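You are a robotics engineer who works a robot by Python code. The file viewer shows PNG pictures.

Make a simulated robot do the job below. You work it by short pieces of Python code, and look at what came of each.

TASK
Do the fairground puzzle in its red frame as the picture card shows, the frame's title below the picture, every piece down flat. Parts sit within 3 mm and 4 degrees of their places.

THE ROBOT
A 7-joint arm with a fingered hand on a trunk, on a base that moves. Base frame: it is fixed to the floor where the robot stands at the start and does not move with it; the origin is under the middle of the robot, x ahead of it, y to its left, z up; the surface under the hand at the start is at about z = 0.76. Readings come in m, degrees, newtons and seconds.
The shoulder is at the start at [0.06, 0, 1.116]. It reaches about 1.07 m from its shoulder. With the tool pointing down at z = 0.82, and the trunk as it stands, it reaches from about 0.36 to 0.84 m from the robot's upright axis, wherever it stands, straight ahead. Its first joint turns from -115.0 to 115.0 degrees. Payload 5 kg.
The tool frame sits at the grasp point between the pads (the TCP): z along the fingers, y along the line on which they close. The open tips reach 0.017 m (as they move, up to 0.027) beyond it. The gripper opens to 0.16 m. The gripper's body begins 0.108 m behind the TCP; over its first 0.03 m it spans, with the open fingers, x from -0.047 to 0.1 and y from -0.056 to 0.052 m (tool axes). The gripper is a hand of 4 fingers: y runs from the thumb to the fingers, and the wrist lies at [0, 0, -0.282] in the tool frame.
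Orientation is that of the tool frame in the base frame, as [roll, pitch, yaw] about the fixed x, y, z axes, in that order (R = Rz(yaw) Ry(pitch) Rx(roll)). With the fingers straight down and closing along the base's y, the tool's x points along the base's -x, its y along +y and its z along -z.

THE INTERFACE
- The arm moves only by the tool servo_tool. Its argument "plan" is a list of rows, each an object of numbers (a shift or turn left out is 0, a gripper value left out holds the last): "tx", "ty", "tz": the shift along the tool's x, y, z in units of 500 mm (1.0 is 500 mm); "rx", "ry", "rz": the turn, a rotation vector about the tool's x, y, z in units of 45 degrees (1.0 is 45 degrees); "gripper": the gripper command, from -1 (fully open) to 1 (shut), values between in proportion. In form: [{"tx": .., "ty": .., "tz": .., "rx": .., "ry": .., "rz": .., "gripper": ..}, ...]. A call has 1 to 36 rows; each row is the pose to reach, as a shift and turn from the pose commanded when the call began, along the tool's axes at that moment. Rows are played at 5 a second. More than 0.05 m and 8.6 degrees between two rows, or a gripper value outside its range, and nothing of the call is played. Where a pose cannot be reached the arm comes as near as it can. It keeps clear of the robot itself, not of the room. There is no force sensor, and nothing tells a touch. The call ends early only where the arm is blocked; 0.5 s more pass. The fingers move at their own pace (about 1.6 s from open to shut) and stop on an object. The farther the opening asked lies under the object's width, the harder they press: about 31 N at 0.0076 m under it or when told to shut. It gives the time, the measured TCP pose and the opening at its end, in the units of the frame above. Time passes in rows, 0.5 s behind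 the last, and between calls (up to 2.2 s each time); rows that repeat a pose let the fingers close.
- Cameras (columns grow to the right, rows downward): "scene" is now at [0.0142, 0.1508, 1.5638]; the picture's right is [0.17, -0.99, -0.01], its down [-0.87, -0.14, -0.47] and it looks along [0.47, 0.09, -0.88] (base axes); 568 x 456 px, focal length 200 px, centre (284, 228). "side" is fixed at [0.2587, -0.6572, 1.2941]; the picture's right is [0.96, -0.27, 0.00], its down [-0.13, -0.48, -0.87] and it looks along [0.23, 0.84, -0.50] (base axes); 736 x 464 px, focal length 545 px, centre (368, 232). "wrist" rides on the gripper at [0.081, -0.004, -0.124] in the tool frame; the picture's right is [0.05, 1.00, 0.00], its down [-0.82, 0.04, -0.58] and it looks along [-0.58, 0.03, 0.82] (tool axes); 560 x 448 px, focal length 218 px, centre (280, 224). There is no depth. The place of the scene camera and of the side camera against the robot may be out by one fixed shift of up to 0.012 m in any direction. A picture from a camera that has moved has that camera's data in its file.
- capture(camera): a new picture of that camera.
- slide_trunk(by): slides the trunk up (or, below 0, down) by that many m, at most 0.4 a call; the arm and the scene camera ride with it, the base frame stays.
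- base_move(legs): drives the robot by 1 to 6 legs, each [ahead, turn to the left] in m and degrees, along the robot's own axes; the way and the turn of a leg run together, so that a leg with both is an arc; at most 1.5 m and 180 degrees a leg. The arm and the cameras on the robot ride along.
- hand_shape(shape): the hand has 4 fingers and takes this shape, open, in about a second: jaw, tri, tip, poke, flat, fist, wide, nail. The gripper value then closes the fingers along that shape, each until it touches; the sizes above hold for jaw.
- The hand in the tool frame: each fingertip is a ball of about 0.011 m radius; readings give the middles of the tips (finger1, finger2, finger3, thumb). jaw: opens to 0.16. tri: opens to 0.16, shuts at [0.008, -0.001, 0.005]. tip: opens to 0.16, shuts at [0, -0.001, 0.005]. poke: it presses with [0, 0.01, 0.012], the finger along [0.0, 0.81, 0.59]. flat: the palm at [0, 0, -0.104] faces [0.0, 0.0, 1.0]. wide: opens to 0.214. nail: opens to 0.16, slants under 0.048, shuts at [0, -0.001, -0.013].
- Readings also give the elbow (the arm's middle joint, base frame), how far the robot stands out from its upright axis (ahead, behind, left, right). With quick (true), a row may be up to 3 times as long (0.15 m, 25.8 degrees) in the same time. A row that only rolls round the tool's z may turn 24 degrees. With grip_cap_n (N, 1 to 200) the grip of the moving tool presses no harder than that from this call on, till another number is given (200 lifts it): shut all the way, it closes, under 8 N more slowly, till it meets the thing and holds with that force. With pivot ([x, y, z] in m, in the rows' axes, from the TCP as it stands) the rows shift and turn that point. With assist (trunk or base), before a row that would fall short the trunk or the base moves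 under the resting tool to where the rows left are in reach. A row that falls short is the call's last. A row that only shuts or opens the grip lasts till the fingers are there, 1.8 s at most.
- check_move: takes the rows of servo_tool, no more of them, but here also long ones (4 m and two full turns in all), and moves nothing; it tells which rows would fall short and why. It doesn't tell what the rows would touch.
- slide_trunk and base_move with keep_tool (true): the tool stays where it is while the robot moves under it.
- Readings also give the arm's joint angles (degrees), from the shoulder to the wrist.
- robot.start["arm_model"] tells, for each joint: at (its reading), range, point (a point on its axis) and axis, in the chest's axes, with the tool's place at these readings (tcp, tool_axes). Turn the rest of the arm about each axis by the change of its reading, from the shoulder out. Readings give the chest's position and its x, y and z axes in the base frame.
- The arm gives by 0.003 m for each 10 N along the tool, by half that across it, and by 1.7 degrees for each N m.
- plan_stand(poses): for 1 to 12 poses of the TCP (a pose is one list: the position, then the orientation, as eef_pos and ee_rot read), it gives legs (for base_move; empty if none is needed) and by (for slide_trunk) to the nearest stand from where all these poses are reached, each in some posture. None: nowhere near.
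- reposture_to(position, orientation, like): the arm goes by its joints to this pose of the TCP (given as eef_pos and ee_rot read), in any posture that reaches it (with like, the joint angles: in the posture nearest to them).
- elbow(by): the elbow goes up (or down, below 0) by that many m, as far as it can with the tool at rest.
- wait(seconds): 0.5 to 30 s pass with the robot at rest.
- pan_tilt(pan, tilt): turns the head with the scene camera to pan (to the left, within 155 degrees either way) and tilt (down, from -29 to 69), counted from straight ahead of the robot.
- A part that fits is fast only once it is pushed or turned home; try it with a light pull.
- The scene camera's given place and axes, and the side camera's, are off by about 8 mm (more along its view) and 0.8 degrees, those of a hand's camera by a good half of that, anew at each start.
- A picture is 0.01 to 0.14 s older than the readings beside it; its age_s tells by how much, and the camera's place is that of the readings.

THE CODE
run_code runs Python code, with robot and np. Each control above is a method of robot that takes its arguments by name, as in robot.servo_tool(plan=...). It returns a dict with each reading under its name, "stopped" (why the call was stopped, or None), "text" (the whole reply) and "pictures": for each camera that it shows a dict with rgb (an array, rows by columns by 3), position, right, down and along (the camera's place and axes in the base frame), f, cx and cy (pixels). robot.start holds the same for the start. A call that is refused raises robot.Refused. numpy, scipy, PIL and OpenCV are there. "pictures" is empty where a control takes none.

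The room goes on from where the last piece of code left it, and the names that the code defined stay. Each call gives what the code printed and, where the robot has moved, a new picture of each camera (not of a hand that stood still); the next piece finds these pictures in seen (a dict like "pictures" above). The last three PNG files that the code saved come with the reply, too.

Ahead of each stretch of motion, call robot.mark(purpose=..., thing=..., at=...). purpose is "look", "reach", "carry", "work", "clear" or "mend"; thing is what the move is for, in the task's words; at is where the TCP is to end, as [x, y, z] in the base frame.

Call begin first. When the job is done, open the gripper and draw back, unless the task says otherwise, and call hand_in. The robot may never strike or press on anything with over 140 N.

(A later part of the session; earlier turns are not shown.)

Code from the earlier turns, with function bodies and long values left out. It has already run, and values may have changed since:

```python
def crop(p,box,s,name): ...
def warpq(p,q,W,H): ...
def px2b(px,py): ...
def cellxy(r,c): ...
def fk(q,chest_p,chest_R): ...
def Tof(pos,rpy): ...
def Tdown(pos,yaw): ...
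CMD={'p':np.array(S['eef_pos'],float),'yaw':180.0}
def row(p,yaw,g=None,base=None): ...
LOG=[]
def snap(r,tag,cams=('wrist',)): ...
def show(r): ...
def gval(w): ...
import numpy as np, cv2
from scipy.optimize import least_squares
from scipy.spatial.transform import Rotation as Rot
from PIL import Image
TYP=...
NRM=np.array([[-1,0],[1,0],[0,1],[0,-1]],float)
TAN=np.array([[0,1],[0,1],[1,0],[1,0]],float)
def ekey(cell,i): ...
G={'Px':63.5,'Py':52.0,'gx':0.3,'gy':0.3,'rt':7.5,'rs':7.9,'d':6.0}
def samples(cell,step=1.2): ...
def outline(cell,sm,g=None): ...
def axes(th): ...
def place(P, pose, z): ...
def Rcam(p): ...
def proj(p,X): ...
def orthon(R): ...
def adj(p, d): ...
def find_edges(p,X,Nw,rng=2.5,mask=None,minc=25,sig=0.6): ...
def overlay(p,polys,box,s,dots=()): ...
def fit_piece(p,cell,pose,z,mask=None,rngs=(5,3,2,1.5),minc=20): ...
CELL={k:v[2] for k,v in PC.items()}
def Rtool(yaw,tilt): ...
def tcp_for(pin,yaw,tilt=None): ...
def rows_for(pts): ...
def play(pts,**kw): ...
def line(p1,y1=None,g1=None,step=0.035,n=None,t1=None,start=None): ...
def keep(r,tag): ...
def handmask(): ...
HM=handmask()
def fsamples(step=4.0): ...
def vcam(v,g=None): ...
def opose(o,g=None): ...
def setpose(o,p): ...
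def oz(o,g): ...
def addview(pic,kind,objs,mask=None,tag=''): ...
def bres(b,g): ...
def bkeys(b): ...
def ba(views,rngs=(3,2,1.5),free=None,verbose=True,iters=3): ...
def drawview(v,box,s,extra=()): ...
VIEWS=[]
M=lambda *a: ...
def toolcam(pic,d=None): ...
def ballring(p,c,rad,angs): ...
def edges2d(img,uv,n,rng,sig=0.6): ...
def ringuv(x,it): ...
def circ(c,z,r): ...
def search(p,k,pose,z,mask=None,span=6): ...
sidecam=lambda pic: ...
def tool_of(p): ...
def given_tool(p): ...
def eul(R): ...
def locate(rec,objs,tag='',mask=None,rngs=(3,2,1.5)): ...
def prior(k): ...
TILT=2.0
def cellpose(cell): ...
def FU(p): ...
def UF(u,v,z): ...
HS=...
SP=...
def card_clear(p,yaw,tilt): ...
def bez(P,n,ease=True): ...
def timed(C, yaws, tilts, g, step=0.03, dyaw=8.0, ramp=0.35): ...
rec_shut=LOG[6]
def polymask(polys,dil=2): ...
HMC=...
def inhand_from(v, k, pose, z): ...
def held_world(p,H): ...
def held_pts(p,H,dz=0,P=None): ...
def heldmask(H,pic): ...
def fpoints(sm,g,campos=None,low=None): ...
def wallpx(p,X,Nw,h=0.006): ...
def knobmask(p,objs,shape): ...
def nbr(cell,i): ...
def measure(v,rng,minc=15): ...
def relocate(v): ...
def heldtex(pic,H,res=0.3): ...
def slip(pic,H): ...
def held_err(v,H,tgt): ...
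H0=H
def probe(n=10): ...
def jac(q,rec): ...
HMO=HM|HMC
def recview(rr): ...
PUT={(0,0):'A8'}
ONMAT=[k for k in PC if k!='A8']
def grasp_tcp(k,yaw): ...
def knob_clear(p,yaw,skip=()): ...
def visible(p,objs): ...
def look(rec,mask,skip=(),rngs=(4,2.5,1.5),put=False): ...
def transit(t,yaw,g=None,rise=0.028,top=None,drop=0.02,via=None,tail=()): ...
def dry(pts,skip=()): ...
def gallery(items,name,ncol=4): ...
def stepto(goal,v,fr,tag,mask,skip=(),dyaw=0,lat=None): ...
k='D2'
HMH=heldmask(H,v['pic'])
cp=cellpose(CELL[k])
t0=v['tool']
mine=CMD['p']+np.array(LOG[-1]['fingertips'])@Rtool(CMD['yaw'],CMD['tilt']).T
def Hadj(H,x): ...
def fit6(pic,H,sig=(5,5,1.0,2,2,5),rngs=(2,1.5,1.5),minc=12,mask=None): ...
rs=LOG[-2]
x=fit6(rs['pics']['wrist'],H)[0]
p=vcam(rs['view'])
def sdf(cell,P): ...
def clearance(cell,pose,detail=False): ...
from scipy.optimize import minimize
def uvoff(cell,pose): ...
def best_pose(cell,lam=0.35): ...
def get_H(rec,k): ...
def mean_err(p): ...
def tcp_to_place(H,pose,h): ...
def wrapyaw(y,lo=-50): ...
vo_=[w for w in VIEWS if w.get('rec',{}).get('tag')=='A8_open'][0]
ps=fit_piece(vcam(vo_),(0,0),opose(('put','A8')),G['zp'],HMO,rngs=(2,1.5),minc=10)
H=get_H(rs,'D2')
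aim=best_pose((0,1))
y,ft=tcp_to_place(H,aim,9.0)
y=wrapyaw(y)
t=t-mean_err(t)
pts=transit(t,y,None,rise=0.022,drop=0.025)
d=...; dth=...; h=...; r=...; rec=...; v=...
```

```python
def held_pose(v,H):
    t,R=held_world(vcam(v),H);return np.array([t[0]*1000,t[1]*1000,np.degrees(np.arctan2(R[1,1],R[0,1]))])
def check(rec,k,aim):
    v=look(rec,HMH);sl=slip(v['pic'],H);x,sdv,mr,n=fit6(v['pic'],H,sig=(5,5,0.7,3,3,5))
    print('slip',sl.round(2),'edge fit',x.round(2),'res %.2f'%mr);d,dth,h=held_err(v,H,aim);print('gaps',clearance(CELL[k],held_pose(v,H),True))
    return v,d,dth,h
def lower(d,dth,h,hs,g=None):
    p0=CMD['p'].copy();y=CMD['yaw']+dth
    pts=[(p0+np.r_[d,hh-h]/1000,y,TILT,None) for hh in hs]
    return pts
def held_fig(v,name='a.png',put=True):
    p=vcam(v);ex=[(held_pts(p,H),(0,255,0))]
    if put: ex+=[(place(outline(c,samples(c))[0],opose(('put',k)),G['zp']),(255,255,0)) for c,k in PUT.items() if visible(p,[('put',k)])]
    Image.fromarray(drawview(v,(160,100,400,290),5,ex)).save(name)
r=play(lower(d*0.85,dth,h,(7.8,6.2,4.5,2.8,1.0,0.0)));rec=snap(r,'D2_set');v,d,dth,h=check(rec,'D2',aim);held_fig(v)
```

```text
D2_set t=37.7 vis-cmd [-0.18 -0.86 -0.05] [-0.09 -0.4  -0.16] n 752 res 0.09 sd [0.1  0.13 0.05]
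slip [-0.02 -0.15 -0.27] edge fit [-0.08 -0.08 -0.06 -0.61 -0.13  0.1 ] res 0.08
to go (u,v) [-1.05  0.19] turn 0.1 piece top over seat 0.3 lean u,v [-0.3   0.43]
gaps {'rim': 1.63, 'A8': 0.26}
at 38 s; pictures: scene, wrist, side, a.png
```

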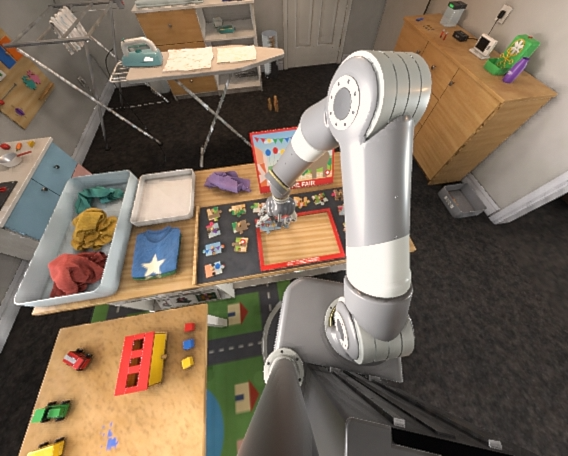

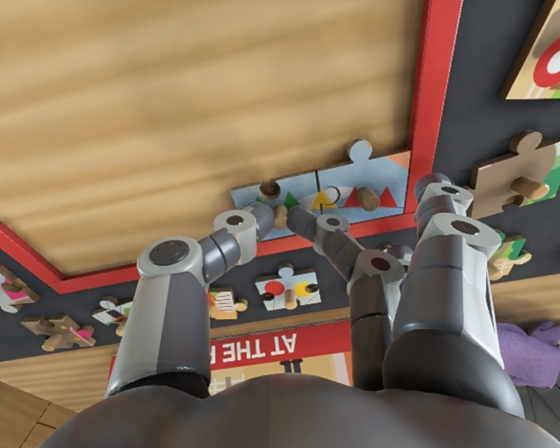

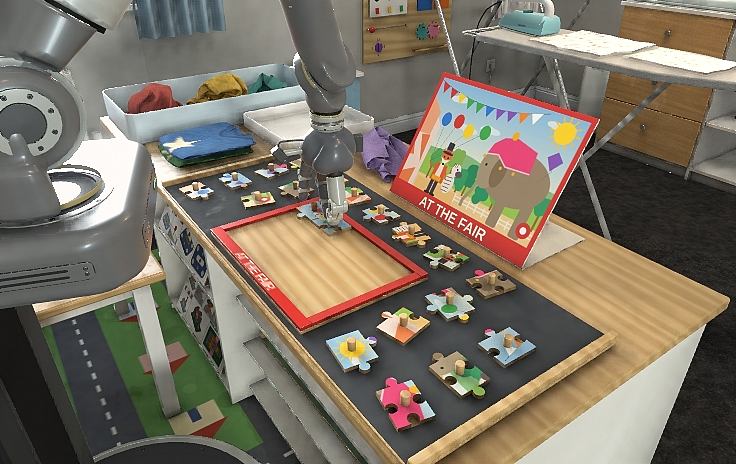

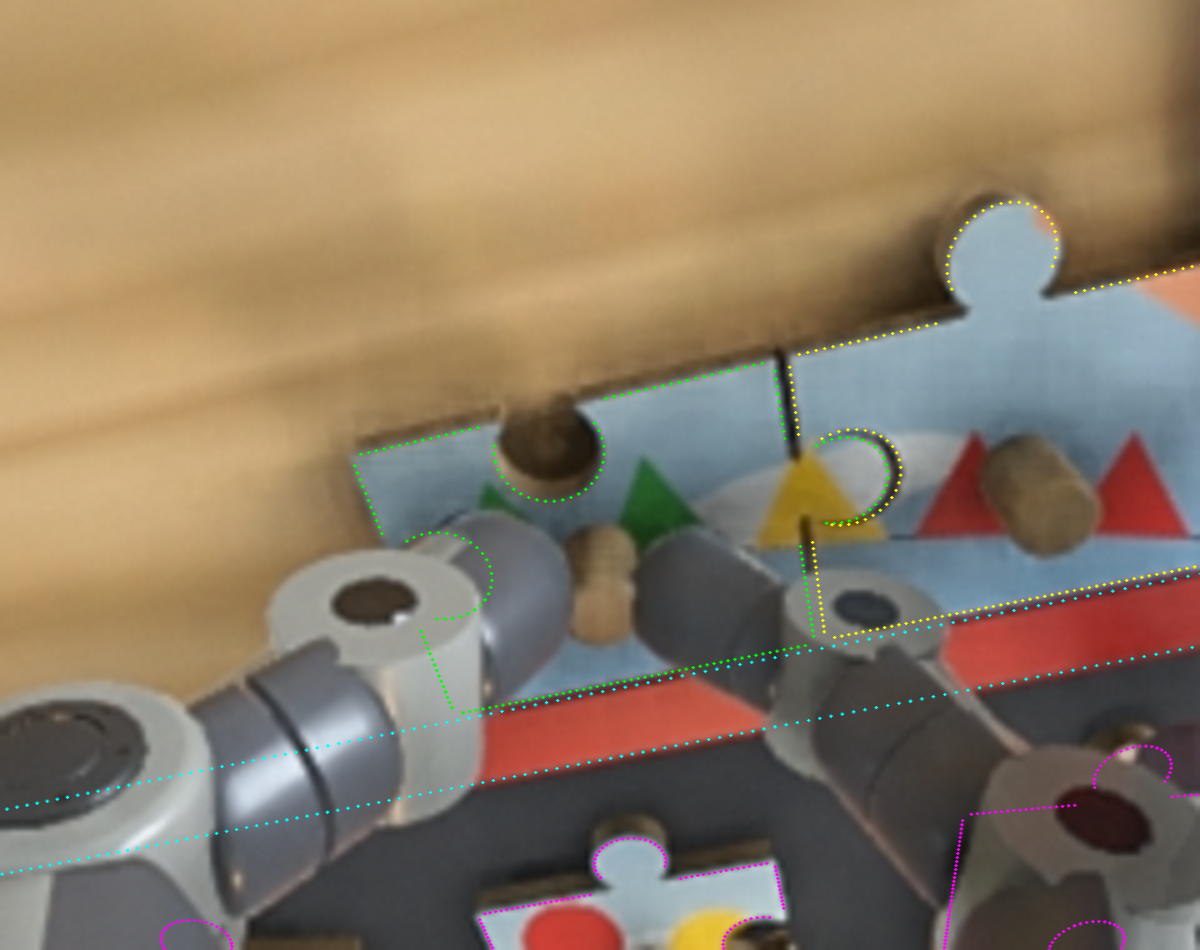

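```python
def analyse(recs):
    for a,b in zip(recs[:-1],recs[1:]):
        qa,qb=np.array(a['joint angles']),np.array(b['joint angles'])
        (ta,Ra),(tb,Rb)=tool_of(vcam(recview(a))),tool_of(vcam(recview(b)))
        Jb=jac(qb,b);Ji=np.linalg.pinv(Jb)
        eb=np.r_[(tb-b['cmd'][0])*1000,np.degrees(Rot.from_matrix(Rb@Rtool(b['cmd'][1],b['cmd'][2]).T).as_rotvec())]
        rad=tb[:2]-[0.06,0];rad/=np.linalg.norm(rad);tg=np.array([rad[1],-rad[0]])
        dc=(b['cmd'][0]-a['cmd'][0])*1000
        print('%-9s dt %.1f cmd(r,t,z)'%(b['tag'],b['time']-a['time']),np.round([dc[:2]@rad,dc[:2]@tg,dc[2]],1),'err(r,t,z)',np.round([eb[:2]@rad,eb[:2]@tg,eb[2]],2),'rot(r,t,z)',np.round([eb[3:5]@rad,eb[3:5]@tg,eb[5]],2),'qerr',(Ji@eb).round(2),'dq',(qb-qa).round(1),'chest',b['chest position'][:2],b['chest axes'][1][2])
np.set_printoptions(linewidth=250)
analyse(LOG[3:])
print(LOG[-1]['joint angles'])
```

```text
A8_hover2 dt 1.1 cmd(r,t,z) [-27.4 -18.3  -4. ] err(r,t,z) [-0.28 -0.65 -0.46] rot(r,t,z) [-0.01  0.1  -0.11] qerr [-0.07 -0.05 -0.02  0.19  0.09 -0.29  0.25] dq [-1.2 -3.3  0.3  7.2  1.3 -4.8  3.4] chest [-0.0014, -0.0135] 0.0116
A8_down   dt 0.9 cmd(r,t,z) [ -2.4   0.2 -20.7] err(r,t,z) [0.54 0.96 2.5 ] rot(r,t,z) [-0.04  0.05 -0.14] qerr [ 0.04 -0.22 -0.05 -0.03 -0.03  0.23 -0.01] dq [ 0.1  1.6  0.   0.   0.2 -1.9  0.5] chest [-0.0017, -0.0135] 0.0116
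A8_shut   dt 2.3 cmd(r,t,z) [-0.1 -0.7  2. ] err(r,t,z) [ 0.79 -0.14 -0.07] rot(r,t,z) [ 0.45  0.24 -0.08] qerr [ 0.41 -0.02  0.32  0.1   0.38 -0.37 -0.21] dq [-1.4 -0.3 -1.   0.6 -0.7 -1.   1.8] chest [-0.0013, -0.0135] 0.0117
A8_lift   dt 1.3 cmd(r,t,z) [ 0.  0. 40.] err(r,t,z) [-1.63  0.97 -2.34] rot(r,t,z) [ 0.14  0.07 -0.05] qerr [ 0.23 -0.02  0.09  0.48  0.25 -0.63  0.05] dq [ 0.  -3.7  0.1  0.6 -1.1  3.9 -1. ] chest [-0.001, -0.0136] 0.0118
A8_mid    dt 3.7 cmd(r,t,z) [-131.  -360.8   65.5] err(r,t,z) [-0.61 -0.67 -0.77] rot(r,t,z) [0.22 0.16 0.12] qerr [ 0.19 -0.07  0.17  0.26  0.44 -0.42 -0.32] dq [-55.7 -33.  -21.2  47.3  12.9 -18.1 141. ] chest [-0.0013, -0.0134] 0.0115
A8_over   dt 3.0 cmd(r,t,z) [110.1 -94.7 -45. ] err(r,t,z) [ 0.1   0.62 -0.91] rot(r,t,z) [-0.06 -0.01  0.3 ] qerr [ 0.1   0.1   0.09 -0.01 -0.02 -0.14 -0.23] dq [-24.   21.2 -15.2 -20.2  17.7   9.9  81.2] chest [0.0008, -0.0127] 0.0114
A8_near   dt 1.3 cmd(r,t,z) [ -4.1  -1.4 -45.3] err(r,t,z) [0.18 0.35 0.03] rot(r,t,z) [0.05 0.05 0.2 ] qerr [ 0.13 -0.04  0.09  0.02  0.01 -0.08 -0.23] dq [ 2.   4.5  2.9  0.6  5.2 -5.8 -0.5] chest [0.0008, -0.0127] 0.0114
A8_set    dt 1.0 cmd(r,t,z) [ -0.1   0.3 -10.2] err(r,t,z) [-0.97 -0.39  0.53] rot(r,t,z) [0.05 0.05 0.11] qerr [-0.02 -0.19  0.04  0.24  0.04 -0.15 -0.08] dq [ 0.5  1.   0.6  0.   1.1 -1.2 -0.2] chest [0.0007, -0.0128] 0.0114
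A8_set2   dt 0.6 cmd(r,t,z) [0.7 0.6 0. ] err(r,t,z) [-1.91  0.4   0.65] rot(r,t,z) [0.05 0.07 0.11] qerr [ 0.04 -0.3   0.04  0.44  0.08 -0.29 -0.17] dq [ 0.1 -0.1  0.   0.1  0.  -0.1 -0.1] chest [0.0007, -0.0129] 0.0116
A8_set3   dt 0.6 cmd(r,t,z) [ 0.9 -0.8  0. ] err(r,t,z) [-2.75  0.11  0.87] rot(r,t,z) [0.04 0.08 0.11] qerr [-0.04 -0.4   0.02  0.61  0.11 -0.38 -0.12] dq [-0.1  0.   0.   0.   0.   0.   0.1] chest [0.0007, -0.0129] 0.0115
A8_open   dt 1.5 cmd(r,t,z) [0. 0. 0.] err(r,t,z) [-2.3   0.33  0.91] rot(r,t,z) [0.04 0.09 0.1 ] qerr [-0.   -0.38  0.02  0.54  0.1  -0.34 -0.14] dq [0. 0. 0. 0. 0. 0. 0.] chest [0.0007, -0.0128] 0.0115
D2_hover  dt 3.0 cmd(r,t,z) [ -27.8 -198.3   17.3] err(r,t,z) [-1.17 -0.25 -0.88] rot(r,t,z) [ 0.14 -0.02 -0.08] qerr [ 0.21 -0.    0.19  0.18  0.27 -0.19 -0.14] dq [-21.6  -8.7   4.3  12.1  -4.1  -6.7   7.1] chest [0.0006, -0.0128] 0.0114
D2_a      dt 0.9 cmd(r,t,z) [ 2.1  0.7 -9. ] err(r,t,z) [-1.77 -0.38 -0.29] rot(r,t,z) [ 0.19 -0.05 -0.15] qerr [ 0.2  -0.12  0.18  0.26  0.25 -0.11 -0.12] dq [ 0.7  1.2  0.8 -0.4  1.  -1.  -0.4] chest [0.0007, -0.0128] 0.0115
D2_b      dt 0.6 cmd(r,t,z) [ 0.6  0.1 -3.6] err(r,t,z) [-1.59 -0.86 -0.25] rot(r,t,z) [ 0.16 -0.03 -0.11] qerr [ 0.11 -0.11  0.17  0.25  0.23 -0.13 -0.06] dq [ 0.2  0.5  0.3 -0.2  0.4 -0.4 -0.1] chest [0.0006, -0.0128] 0.0114
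D2_c      dt 1.1 cmd(r,t,z) [-0.2  0.5 -9. ] err(r,t,z) [-1.26 -0.02 -0.09] rot(r,t,z) [ 0.17 -0.03 -0.13] qerr [ 0.24 -0.11  0.17  0.19  0.2  -0.08 -0.15] dq [ 1.   1.2  0.8 -0.2  1.1 -1.2 -0.5] chest [0.0006, -0.0129] 0.0115
D2_shut   dt 1.7 cmd(r,t,z) [0. 0. 0.] err(r,t,z) [-1.03  0.35 -0.66] rot(r,t,z) [ 0.17 -0.01 -0.13] qerr [ 0.34 -0.02  0.22  0.16  0.26 -0.16 -0.21] dq [ 0.   0.   0.   0.   0.  -0.1 -0.1] chest [0.0006, -0.0128] 0.0115
D2_trunk  dt 0.7 cmd(r,t,z) [0. 0. 8.] err(r,t,z) [-1.51 -0.02 -1.17] rot(r,t,z) [ 0.19  0.02 -0.09] qerr [ 0.35 -0.01  0.3   0.26  0.38 -0.34 -0.22] dq [ 0.2 -0.4  0.3  0.1 -0.9  0.2  0.7] chest [0.001, -0.0124] 0.0112
D2_near   dt 5.9 cmd(r,t,z) [108.8 217.5   5.4] err(r,t,z) [-0.12 -0.44 -0.35] rot(r,t,z) [-0.24  0.19 -0.06] qerr [-0.49 -0.1  -0.35  0.19 -0.18 -0.37  0.63] dq [  66.3    0.9   38.3   -5.2  -44.6    0.2 -168.4] chest [0.0009, -0.0127] 0.0115
D2_set    dt 1.3 cmd(r,t,z) [-0.2  0.6 -8.8] err(r,t,z) [-0.62  0.62 -0.05] rot(r,t,z) [-0.3   0.28 -0.16] qerr [-0.48 -0.23 -0.47  0.36 -0.17 -0.55  0.76] dq [-0.4  0.9 -0.7  0.1 -0.2 -1.3  0.7] chest [0.0009, -0.0129] 0.0116
[-18.9, 36.9, 17.0, 118.9, -29.1, 30.2, -49.7]
at 38 s; pictures: none, as the robot has not moved
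```

```python
def fit_put(v,k,init,mask,all_edges=True):
    p=vcam(v);c=CELL[k];sm=samples(c,0.8);P,N=outline(c,sm);pose=np.array(init,float)
    mk=mask|knobmask(p,[('put',j) for j in PUT.values()],(448,560))
    free=np.isin(sm[:,0],[i for i in range(4) if TYP[c][i] and nbr(c,i) not in PUT])
    for rng in(2,1.2,1.0):
        e,n,ok,b=find_edges(p,place(P,pose,G['zp']),N@axes(pose[2]),rng,mk,10)
        w=np.sqrt(np.minimum(b[ok]/50,1))*np.where(free[ok],1,0.6)
        def f(x):
            r=((proj(p,place(P[ok],x,G['zp']))-e[ok])*n[ok]).sum(1)+G[('bias','wrist')]
            return np.r_[w*np.sign(r)*np.sqrt(np.log1p((r/0.3)**2))*0.3/0.35,(x-init)/2]
        s=least_squares(f,pose);pose=s.x
    sd=np.sqrt(np.diag(np.linalg.inv(s.jac.T@s.jac)))
    return pose,sd,ok.sum()
def release(k,d=(0,0),dz=0,w=0.022):
    p=CMD['p']+np.r_[d,dz]/1000
    robot.mark(purpose='clear',thing=NAME[k],at=[float(p[0]),float(p[1]),0.83])
    r=play([(p,CMD['yaw'],TILT,gval(w))]);rec=snap(r,k+'_open');v=look(rec,HMH|HM)
    init=held_pose(v,H);setpose(('put',k),init);PUT[CELL[k]]=k
    ps,sd,n=fit_put(v,k,init,HMO);setpose(('put',k),ps);print('laid',k,uvoff(CELL[k],ps),'sd',sd.round(2),n,'held said',uvoff(CELL[k],init))
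    return v
NAME={'A8':'red flags','D2':'green flags','C1':'purple flags','B8':'orange and white flags','D7':'sun','D1':'blue balloon','A4':'red and yellow balloons','B7':'green balloon','D8':'pink blanket','B1':'purple kite','A3':'tent','A6':"fox's head",'C8':"elephant's eye",'A7':"elephant's ear",'B2':"elephant's back",'C7':"tent's foot",'A5':"fox's coat",'A2':'trunk and fence','A1':"elephant's foreleg",'C2':'red ball'}
NAME={k:'puzzle piece with the '+s for k,s in NAME.items()}
dd=np.array([-0.8,0.2])@axes(G['Ft'])[:,:2]
r=play([(CMD['p']+np.r_[dd,0]/1000,CMD['yaw'],TILT,None)]);rec=snap(r,'D2_set2');v,d,dth,h=check(rec,'D2',aim)
v=release('D2')
ps,sd,n=fit_put(v,'A8',opose(('put','A8')),HMO);print('A8',uvoff((0,0),ps),sd.round(2),n)
def put_fig(v,name='a.png',box=(140,60,440,290),s=4.5):
    p=vcam(v);ex=[(place(outline(c,samples(c,1.6))[0],opose(('put',k)),G['zp']),(255,255,0)) for c,k in PUT.items() if visible(p,[('put',k)])]
    Image.fromarray(drawview(v,box,s,ex)).save(name)
put_fig(v)
```

```text
D2_set2 t=38.3 vis-cmd [-0.15 -1.43 -0.12] [-0.16 -0.4  -0.17] n 755 res 0.09 sd [0.1  0.13 0.05]
slip [ 0.03 -0.13 -0.03] edge fit [-0.01 -0.09 -0.05 -0.56 -0.13  0.13] res 0.08
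to go (u,v) [-0.82  0.15] turn 0.11 piece top over seat 0.23 lean u,v [-0.24  0.41]
gaps {'rim': 1.61, 'A8': 0.41}
D2_open t=39.8 vis-cmd [ 0.27 -0.07  0.04] [-0.11 -0.41 -0.14] n 632 res 0.09 sd [0.11 0.14 0.05]
laid D2 [ 1.04 -0.57  1.36] sd [0.19 0.17 0.41] 28 held said [0.08 0.26 0.19]
A8 [ 4.   -2.16 -1.72] [0.03 0.04 0.08] 227
at 40 s; pictures: scene, wrist, side, a.png
```

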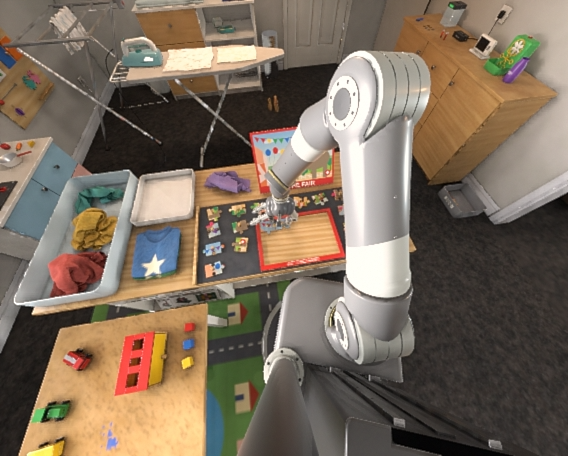

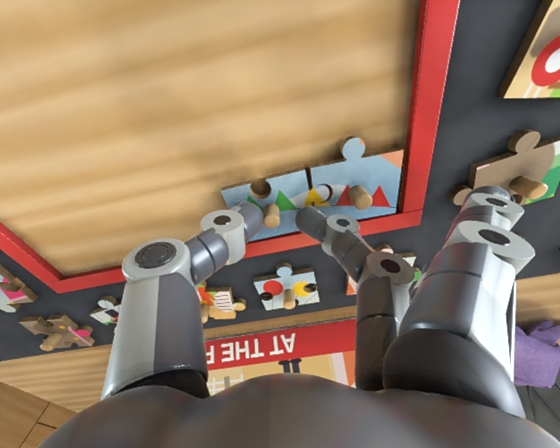

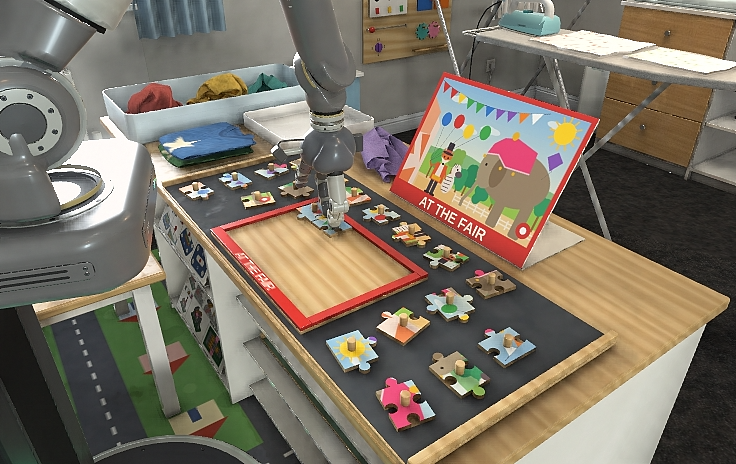

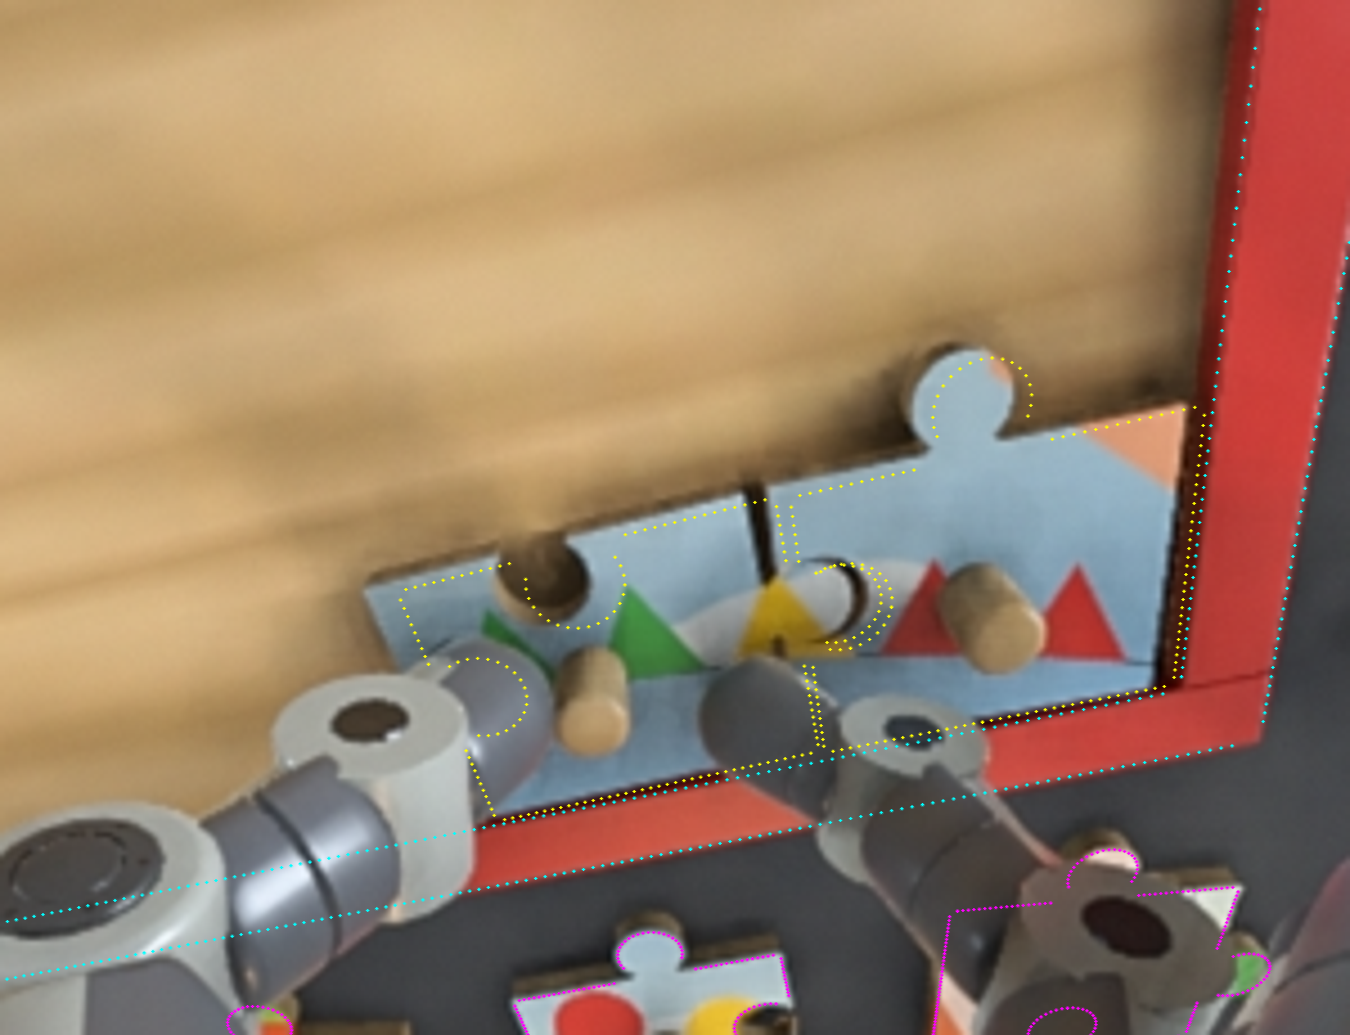

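```python
def fit_put_wide(v,k,init,mask,span=6):
    best=None
    for dx in np.arange(-span,span+.1,3):
        for dy in np.arange(-span,span+.1,3):
            c=fit_piece(vcam(v),CELL[k],np.array(init)+[dx,dy,0],G['zp'],mask,rngs=(3,2,1.2),minc=10)
            if best is None or c[2]>best[2]:best=c
    return fit_put(v,k,best[0],mask)
for k in('A8','D2'):
    ps,sd,n=fit_put_wide(v,k,opose(('put',k)),HMO);setpose(('put',k),ps);print(k,uvoff(CELL[k],ps),sd.round(2),n)
cp=cellpose((0,1))
robot.mark(purpose='mend',thing=NAME['D2'],at=[cp[0]/1000,cp[1]/1000,0.801])
p=CMD['p']+[0,0,0.0013]
r=play([(p,CMD['yaw'],TILT,None),(p,CMD['yaw'],TILT,1.0)],grip_cap_n=10);rec=snap(r,'D2_regrip');print(r['width'],r['fingertips']);v=look(rec,HMH|HM)
for k in('A8','D2'):
    ps,sd,n=fit_put_wide(v,k,opose(('put',k)),HMC);setpose(('put',k),ps);print(k,uvoff(CELL[k],ps),sd.round(2),n)
put_fig(v)
```

```text
A8 [ 4.   -2.16 -1.72] [0.03 0.04 0.08] 228
D2 [ 6.13 -2.16  1.26] [0.04 0.06 0.1 ] 135
0.0084 [[0.03, 0.1132, -0.0051], [0.0001, 0.0126, 0.005], [-0.0297, 0.1126, -0.0046], [0.0006, -0.0182, 0.0035]]
D2_regrip t=41.4 vis-cmd [ 0.16 -1.69 -0.95] [-0.16 -0.39 -0.15] n 625 res 0.09 sd [0.11 0.14 0.05]
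A8 [ 2.94 -2.35  0.27] [0.03 0.05 0.08] 243
D2 [ 2.74 -1.09  0.45] [0.04 0.06 0.1 ] 150
at 41 s; pictures: scene, wrist, side, a.png
```

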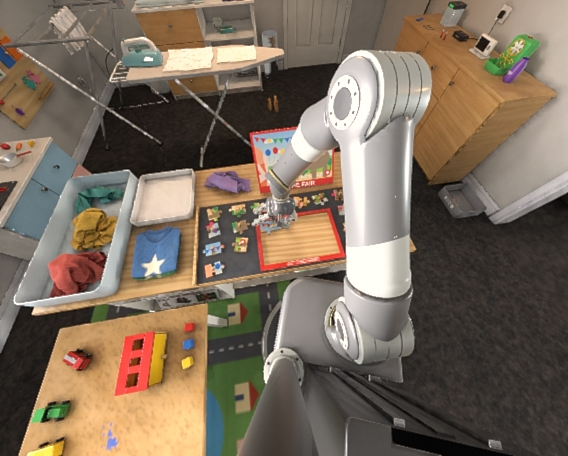

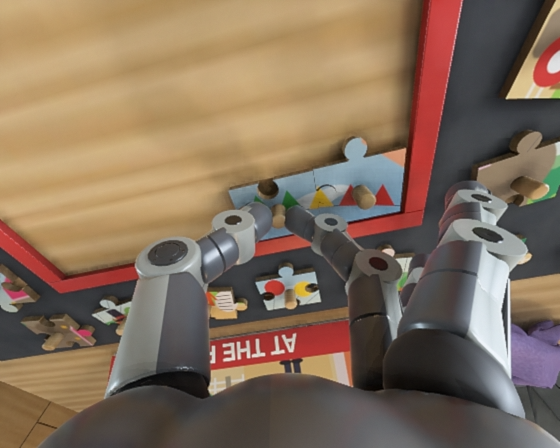

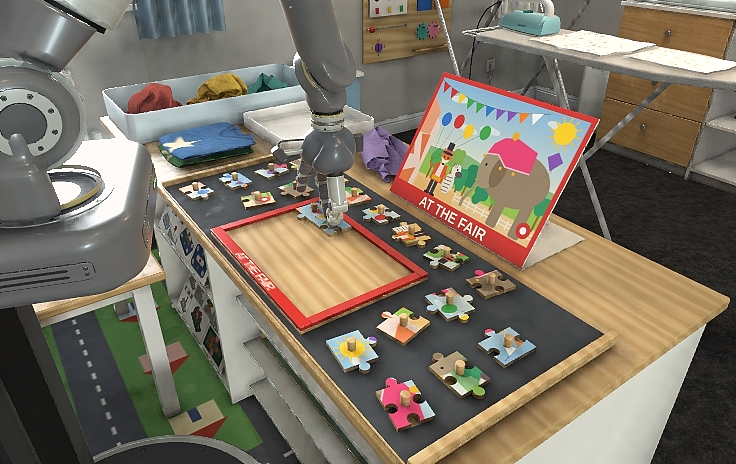

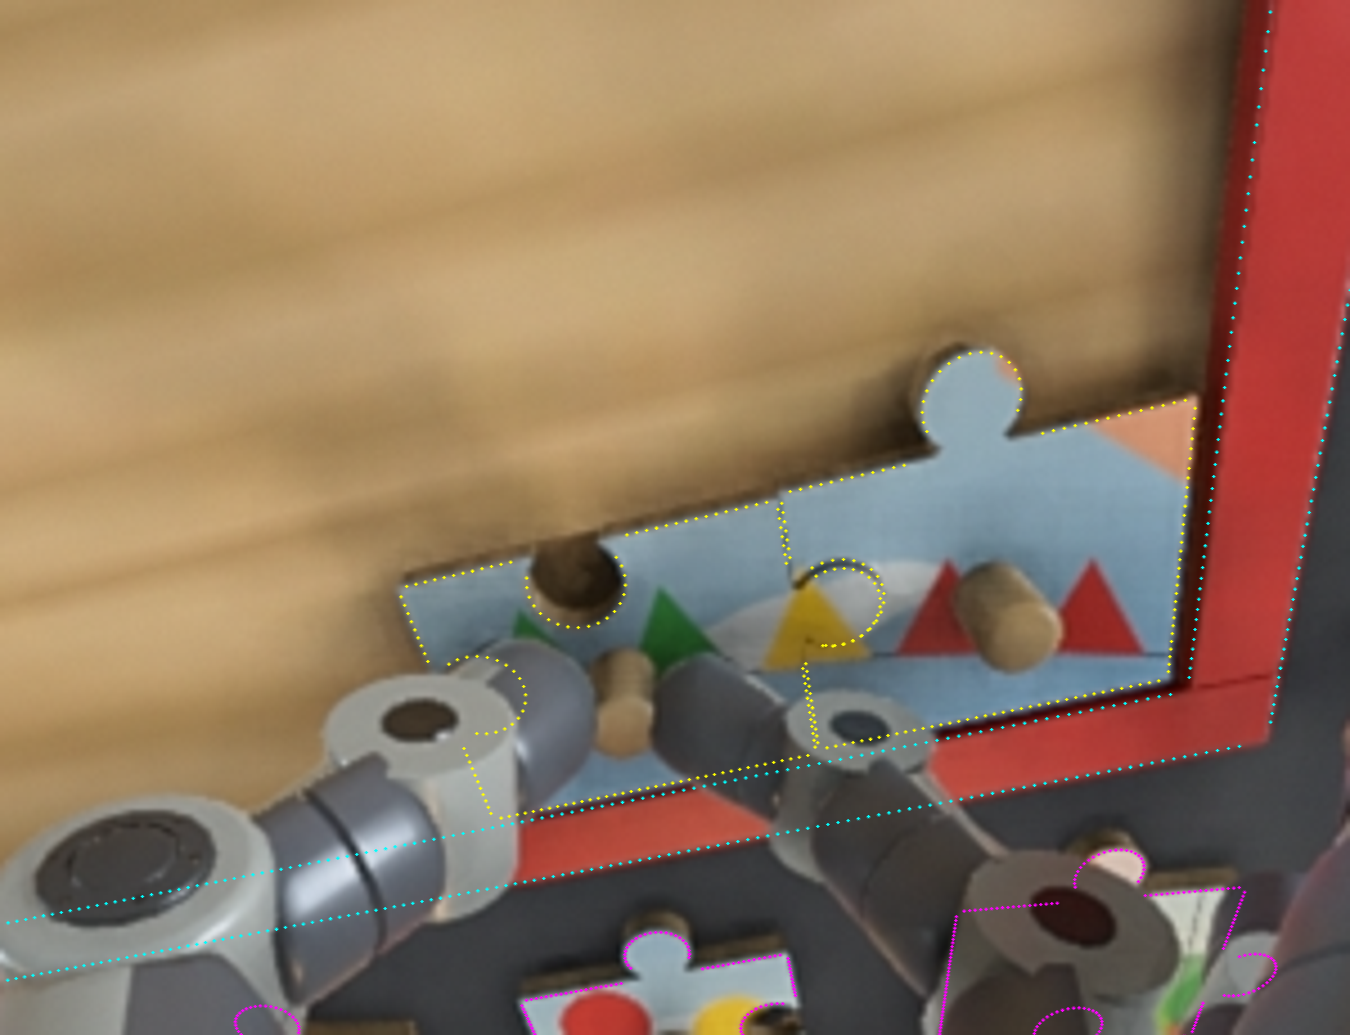

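```python
H=inhand_from(v,'D2',opose(('put','D2')),G['zp']);x=fit6(v['pic'],H,sig=(5,5,0.4,0.6,0.6,5))[0];H=Hadj(H,x);H['pic']=v['pic'];print(x.round(2),(held_world(toolcam(v['pic']),H)[0]*1000).round(2));HMH=heldmask(H,v['pic'])
del PUT[(0,1)]
dd=np.r_[np.array([-2.9,2.3])@axes(G['Ft'])[:,:2],1.0]/1000;p0=CMD['p'].copy()
r=play([(p0+dd*a,CMD['yaw']-0.4*a,TILT,None) for a in(0.3,0.7,1)]);rec=snap(r,'D2_slide');v,d,dth,h=check(rec,'D2',cp)
ps,sd,n=fit_put_wide(v,'A8',opose(('put','A8')),HMH);setpose(('put','A8'),ps);print('A8',uvoff((0,0),ps),sd.round(2),n,'D2',uvoff((0,1),held_pose(v,H)))
held_fig(v)
```

```text
[-0.07 -0.09  0.3   0.26  0.14  0.02] [-0.97 -2.   20.52]
D2_slide t=42.6 vis-cmd [-0.64 -0.49 -0.49] [-0.08 -0.38  0.24] n 768 res 0.08 sd [0.1  0.13 0.05]
slip [ 0.14 -0.03 -0.11] edge fit [ 0.2  -0.03  0.03  0.23  0.06 -0.17] res 0.07
to go (u,v) [ 1.66 -0.77] turn -0.46 piece top over seat 1.76 lean u,v [-0.22  0.28]
gaps {'rim': 0.08, 'A8': -4.47}
A8 [-0.86  0.28  0.27] [0.03 0.05 0.08] 196 D2 [-1.66  0.77  0.46]
at 43 s; pictures: scene, wrist, side, a.png
```

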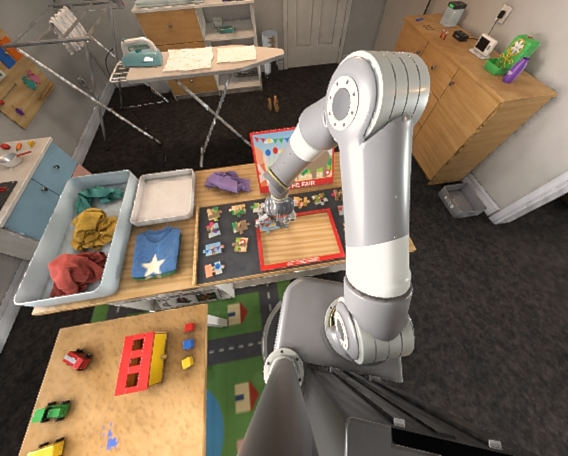

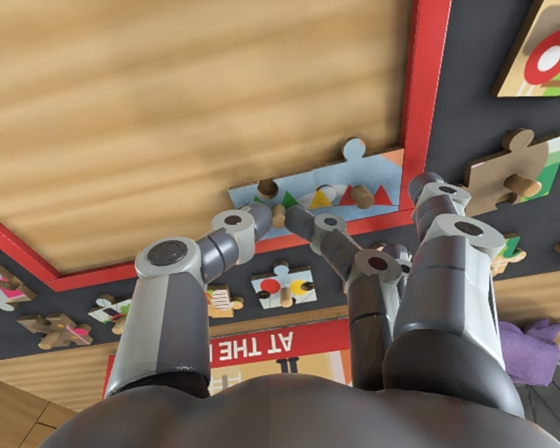

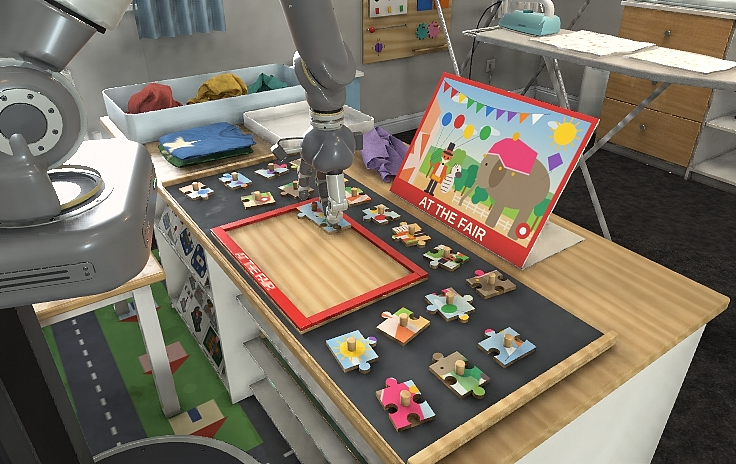

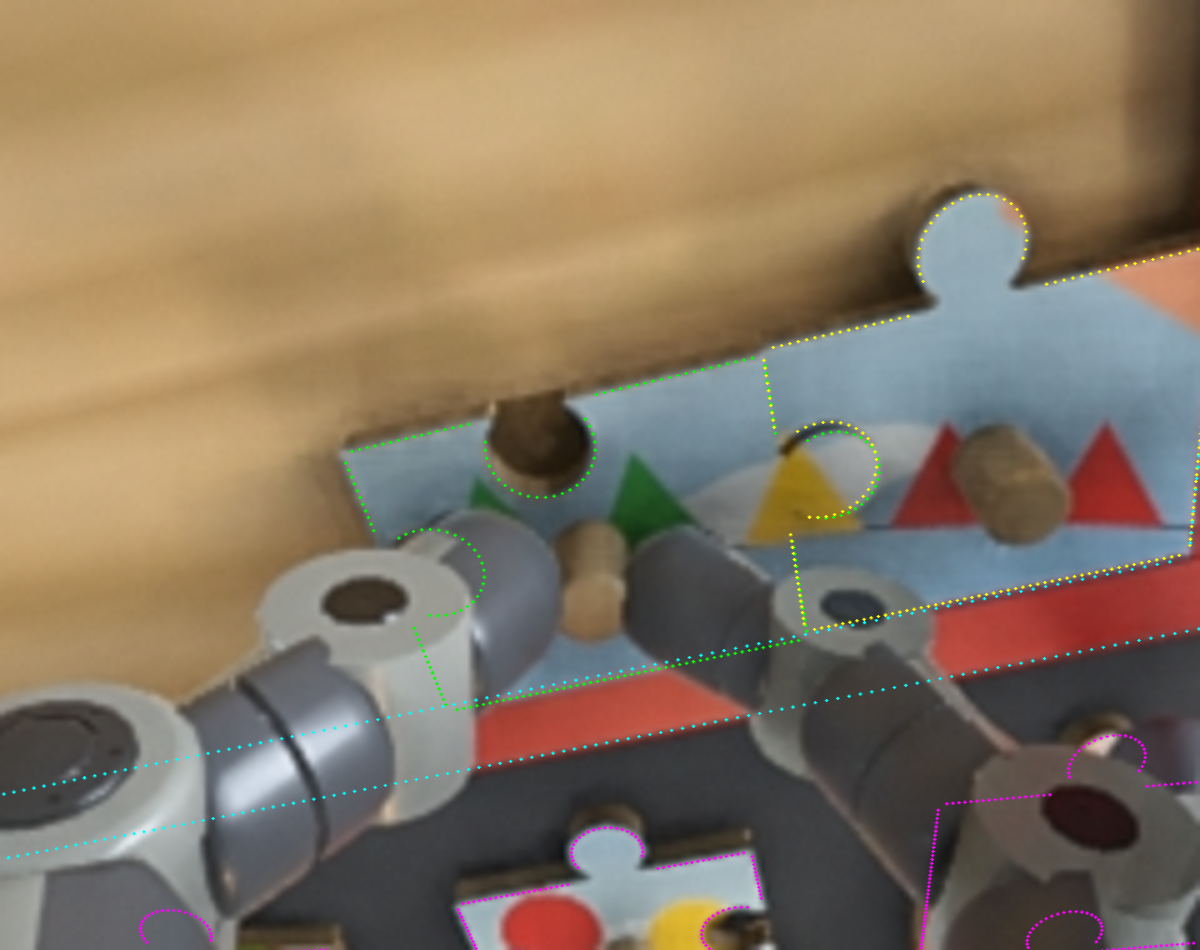

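```python
def release(k,d=(0,0),dz=0,w=0.022,n=2):
    p0=CMD['p'].copy();p=p0+np.r_[d,dz]/1000
    robot.mark(purpose='clear',thing=NAME[k],at=[float(p[0]),float(p[1]),0.83])
    pts=[] if np.linalg.norm(p-p0)<1e-5 else [(p0+(p-p0)*(i+1)/n,CMD['yaw'],TILT,None) for i in range(n)]
    r=play(pts+[(p,CMD['yaw'],TILT,gval(w))]);rec=snap(r,k+'_open');v=look(rec,HMH|HM)
    init=held_pose(v,H);setpose(('put',k),init);PUT[CELL[k]]=k
    ps,sd,n=fit_put_wide(v,k,init,HMO,span=3);setpose(('put',k),ps);print('laid',k,uvoff(CELL[k],ps),'sd',sd.round(2),n,'held said',uvoff(CELL[k],init))
    refresh(v,HMO,skip=(k,))
    return v
def refresh(v,mask,skip=(),rad=0.12):
    p=vcam(v)
    for c,j in PUT.items():
        if j in skip or not visible(p,[('put',j)]) or np.linalg.norm(opose(('put',j))[:2]/1000-v['tool'][0][:2])>rad: continue
        o=opose(('put',j));ps,sd,n=fit_put(v,j,o,mask);good=sd[:2].max()<0.11 and sd[2]<0.2 and n>60
        print('  ',j,c,uvoff(c,ps),'was',uvoff(c,o),'sd',sd.round(2),n,'' if good else '(kept old)')
        if good:setpose(('put',j),ps)
v=release('D2',np.array([1.5,-0.6])@axes(G['Ft'])[:,:2],0);put_fig(v)
```

```text
D2_open t=44.5 vis-cmd [-0.67  0.05 -0.25] [-0.06 -0.37  0.25] n 649 res 0.09 sd [0.1  0.14 0.05]
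laid D2 [-0.54  0.25  0.25] sd [0.04 0.06 0.1 ] 137 held said [-0.68  0.33  0.47]
   A8 (0, 0) [-0.91  0.29  0.28] was [-0.86  0.28  0.27] sd [0.03 0.05 0.08] 222
at 44 s; pictures: scene, wrist, side, a.png
```

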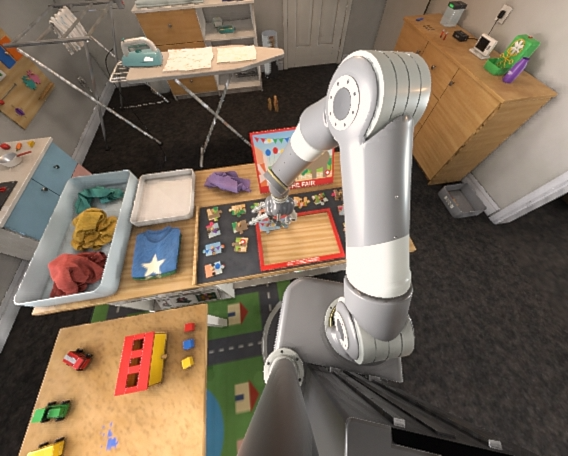

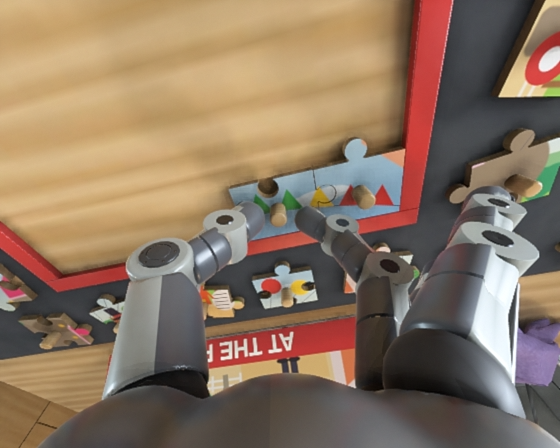

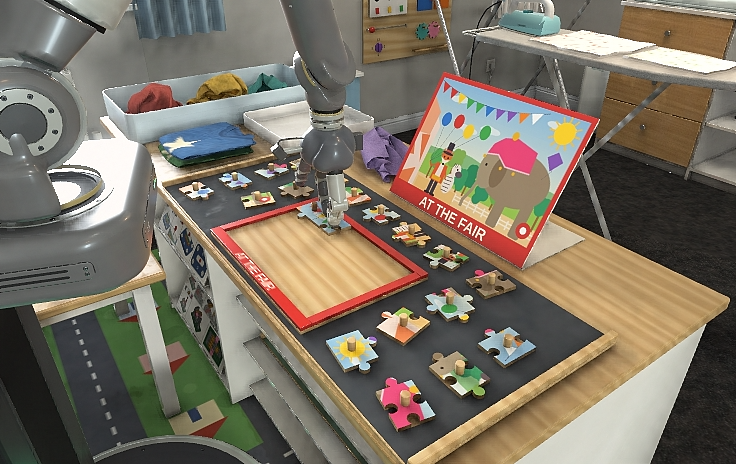

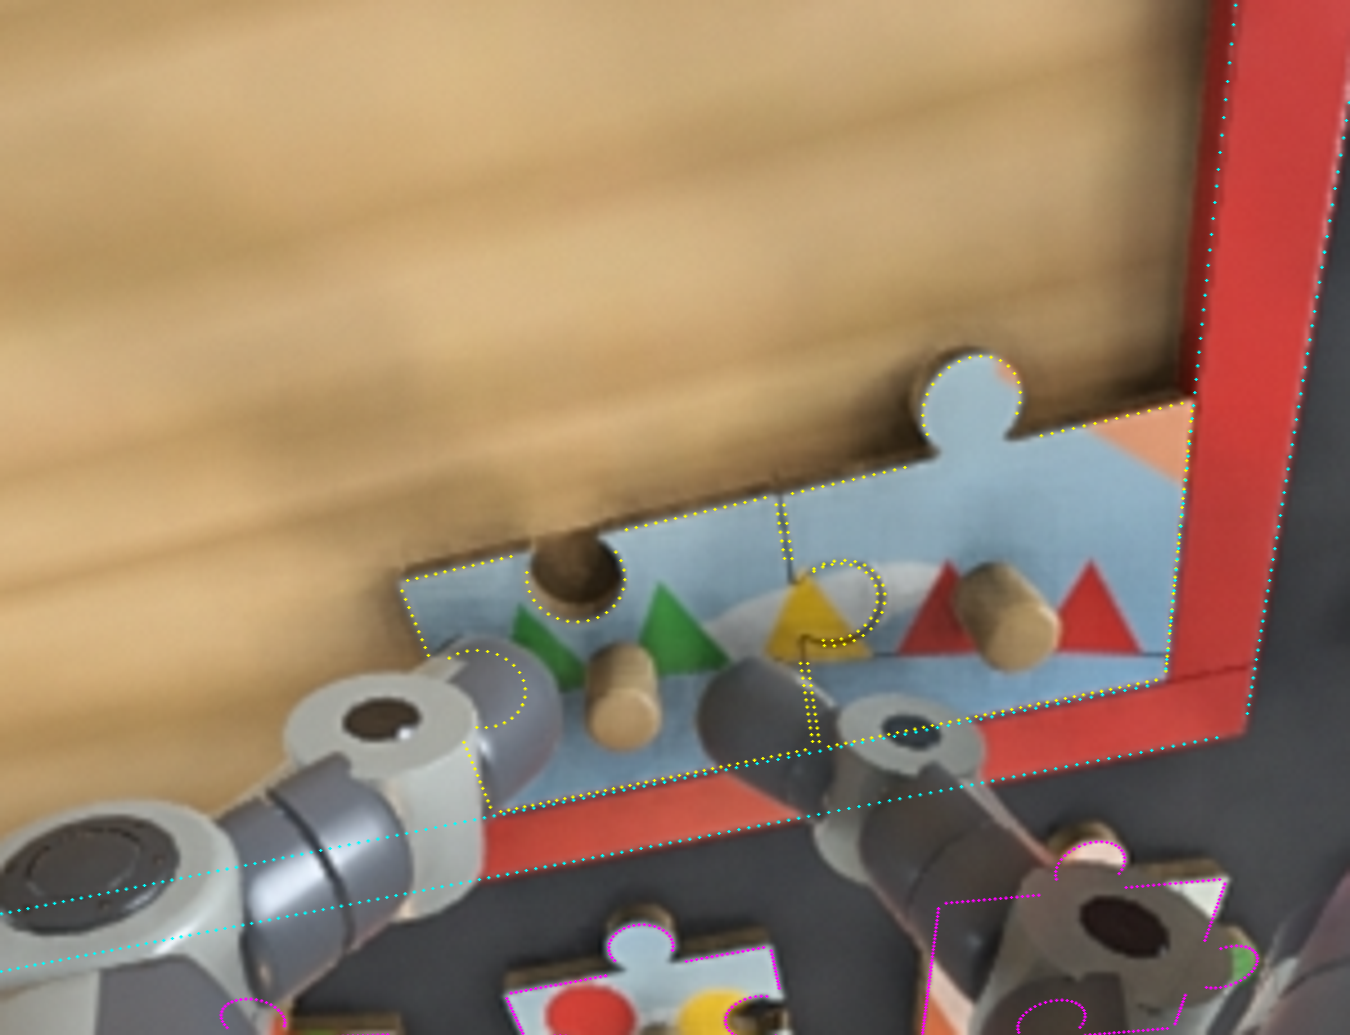

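```python
def box_clear(p,yaw):
    R=Rtool(yaw,TILT);m=9
    for c,rad in HS+SP:
        X=p+R@np.array(c);u,v_=FU(X);z=X[2]*1000
        for u0,u1,v0_,v1_,zt in((-453,-432,-150,250,G['zm']+11),(430,452,-150,250,G['zm']+11),(-900,-462,-150,500,G['zm']+45),(-460,460,-150,-132,G['zm']+8),(-450,-150,285,450,G['zm']+60)):
            m=min(m,np.linalg.norm([u-np.clip(u,u0,u1),v_-np.clip(v_,v0_,v1_),max(z-zt,0)])/1000-rad)
    return m
def dry(pts,skip=()):
    txt=robot.check_move(plan=rows_for(pts))['text'].split('\n')[0]
    kc=min((knob_clear(q[0],q[1],skip) for q in pts),key=lambda x:x[0]);cc=min(card_clear(*q[:3]) for q in pts);bc=min(box_clear(*q[:2]) for q in pts)
    print(len(pts),'rows;',txt,'; card %.3f rails %.3f'%(cc,bc),'knobs %.4f'%kc[0],kc[1])
    return txt.startswith('every') and cc>0.012 and bc>0.002 and kc[0]>0.001
def turn_of(k): return (G['Ft']-opose(('mat',k))[2]+180)%360-180
def yaw_table(k,ys):
    for y in ys:
        t=grasp_tcp(k,y);cp=cellpose(CELL[k]);out=[]
        for yy in (y+turn_of(k)+m for m in(-360,0,360)):
            if -75<=yy<=235:
                tp=np.array([cp[0],cp[1],G['zp']+21])/1000;out.append('place %.0f: knobs %.0f card %.0f'%(yy,knob_clear(tp,yy,(k,))[0]*1000,card_clear(tp,yy,TILT)*1000))
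        print(k,'pick %.0f: knobs %.0f rails %.0f card %.0f'%(y,knob_clear(t,y,(k,))[0]*1000,box_clear(t,y)*1000,card_clear(t,y,TILT)*1000),out)
def reach(k,yaw,last,via=None,top=None):
    t=grasp_tcp(k,yaw);hv=t+[0,0,0.022];hv=hv-mean_err(hv)
    pts=transit(hv,yaw,gval(0.028),drop=0.014,via=via,top=top)
    ok=dry(pts,(k,last)) and knob_clear(t,yaw,(k,))[0]>0.002 and box_clear(t,yaw)>0.002 and card_clear(t,yaw,TILT)>0.012
    assert ok,'path not clear'
    robot.mark(purpose='reach',thing=NAME[k],at=[float(x) for x in t])
    r=play(pts);rec=snap(r,k+'_hover');v=look(rec,HM,skip=(k,))
    o=opose(('mat',k));c=search(vcam(v),k,o,G['zm'],HM);print('piece found',(c[0]-o).round(2),c[1:])
    assert c[2]>70 and np.linalg.norm((c[0]-o)[:2])<2.5,'piece not where expected'
    setpose(('mat',k),c[0]);v['objs'].append(('mat',k))
    return v
def grasp(k,v):
    global H,HMH
    g=grasp_tcp(k,CMD['yaw']);p0=CMD['p'].copy();e=0.6*v['err']/1000+0.4*mean_err(p0);e[2]=v['err'][2]/1000+0.0002
    t=g-e
    pts=[(np.r_[p0[:2]+(t-p0)[:2]*l,p0[2]+(t-p0)[2]*f],CMD['yaw'],TILT,None) for f,l in((0.3,0.7),(0.65,1),(0.9,1),(1,1))]
    r=play(pts+[(t,CMD['yaw'],TILT,1.0)],grip_cap_n=10);rec=snap(r,k+'_shut');print('width',r['width'],r['fingertips'][1],r['fingertips'][3])
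    v=look(rec,HMH|HM,skip=(k,));H=get_H(rec,k);HMH=heldmask(H,v['pic'])
    assert 0.007<r['width']<0.0125,'grip width odd'
    return v
yaw_table('D1',(19,60,90,109,130,160,184))
```

```text
D1 pick 19: knobs 48 rails 13 card 340 ['place 11: knobs 30 card 192']
D1 pick 60: knobs 26 rails 21 card 295 ['place 52: knobs 12 card 157']
D1 pick 90: knobs 1 rails 16 card 295 ['place 82: knobs 9 card 127']
D1 pick 109: knobs 15 rails 15 card 304 ['place 101: knobs 10 card 124']
D1 pick 130: knobs 2 rails 1 card 333 ['place 122: knobs 10 card 124']
D1 pick 160: knobs 43 rails -11 card 389 ['place 152: knobs 18 card 146']
D1 pick 184: knobs 68 rails -11 card 395 ['place 176: knobs 21 card 188']
at 44 s; pictures: none, as the robot has not moved
```

```python
v=reach('D1',109.0,'D2');v=grasp('D1',v)
held_fig(v,put=False)
```

```text
17 rows; every row is in reach ; card 0.138 rails 0.027 knobs 0.0224 A8
D1_hover t=48.5 vis-cmd [-2.79 -0.21 -0.57] [ 0.19  0.04 -0.09] n 535 res 0.09 sd [0.12 0.21 0.19]
piece found [-0.02  0.02  0.02] (np.float64(0.12112450342364417), 118)
width 0.0143 [-0.0002, 0.0165, 0.0061] [0.0007, -0.0214, 0.0047]
D1_shut t=51.5 vis-cmd [-1.34 -0.55 -1.67] [ 0.24  0.09 -0.06] n 322 res 0.09 sd [0.14 0.21 0.19]
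in hand [ 0.52 -0.84 19.62] adj [ 0.28  0.57  0.27 -0.   -1.18 -0.36] sd [0.19 0.2  0.36 0.56 0.28 0.28] res 0.386 n 97 moved [ 1.46  0.73 -1.9 ]
Traceback (most recent call last):
  File "code53", line 2, in <module>
    v=reach('D1',109.0,'D2');v=grasp('D1',v)
                               ~~~~~^^^^^^^^
  File "code52", line 40, in grasp
    assert 0.007<r['width']<0.0125,'grip width odd'
           ^^^^^^^^^^^^^^^^^^^^^^^
AssertionError: grip width odd
at 52 s; pictures: scene, wrist, side
```

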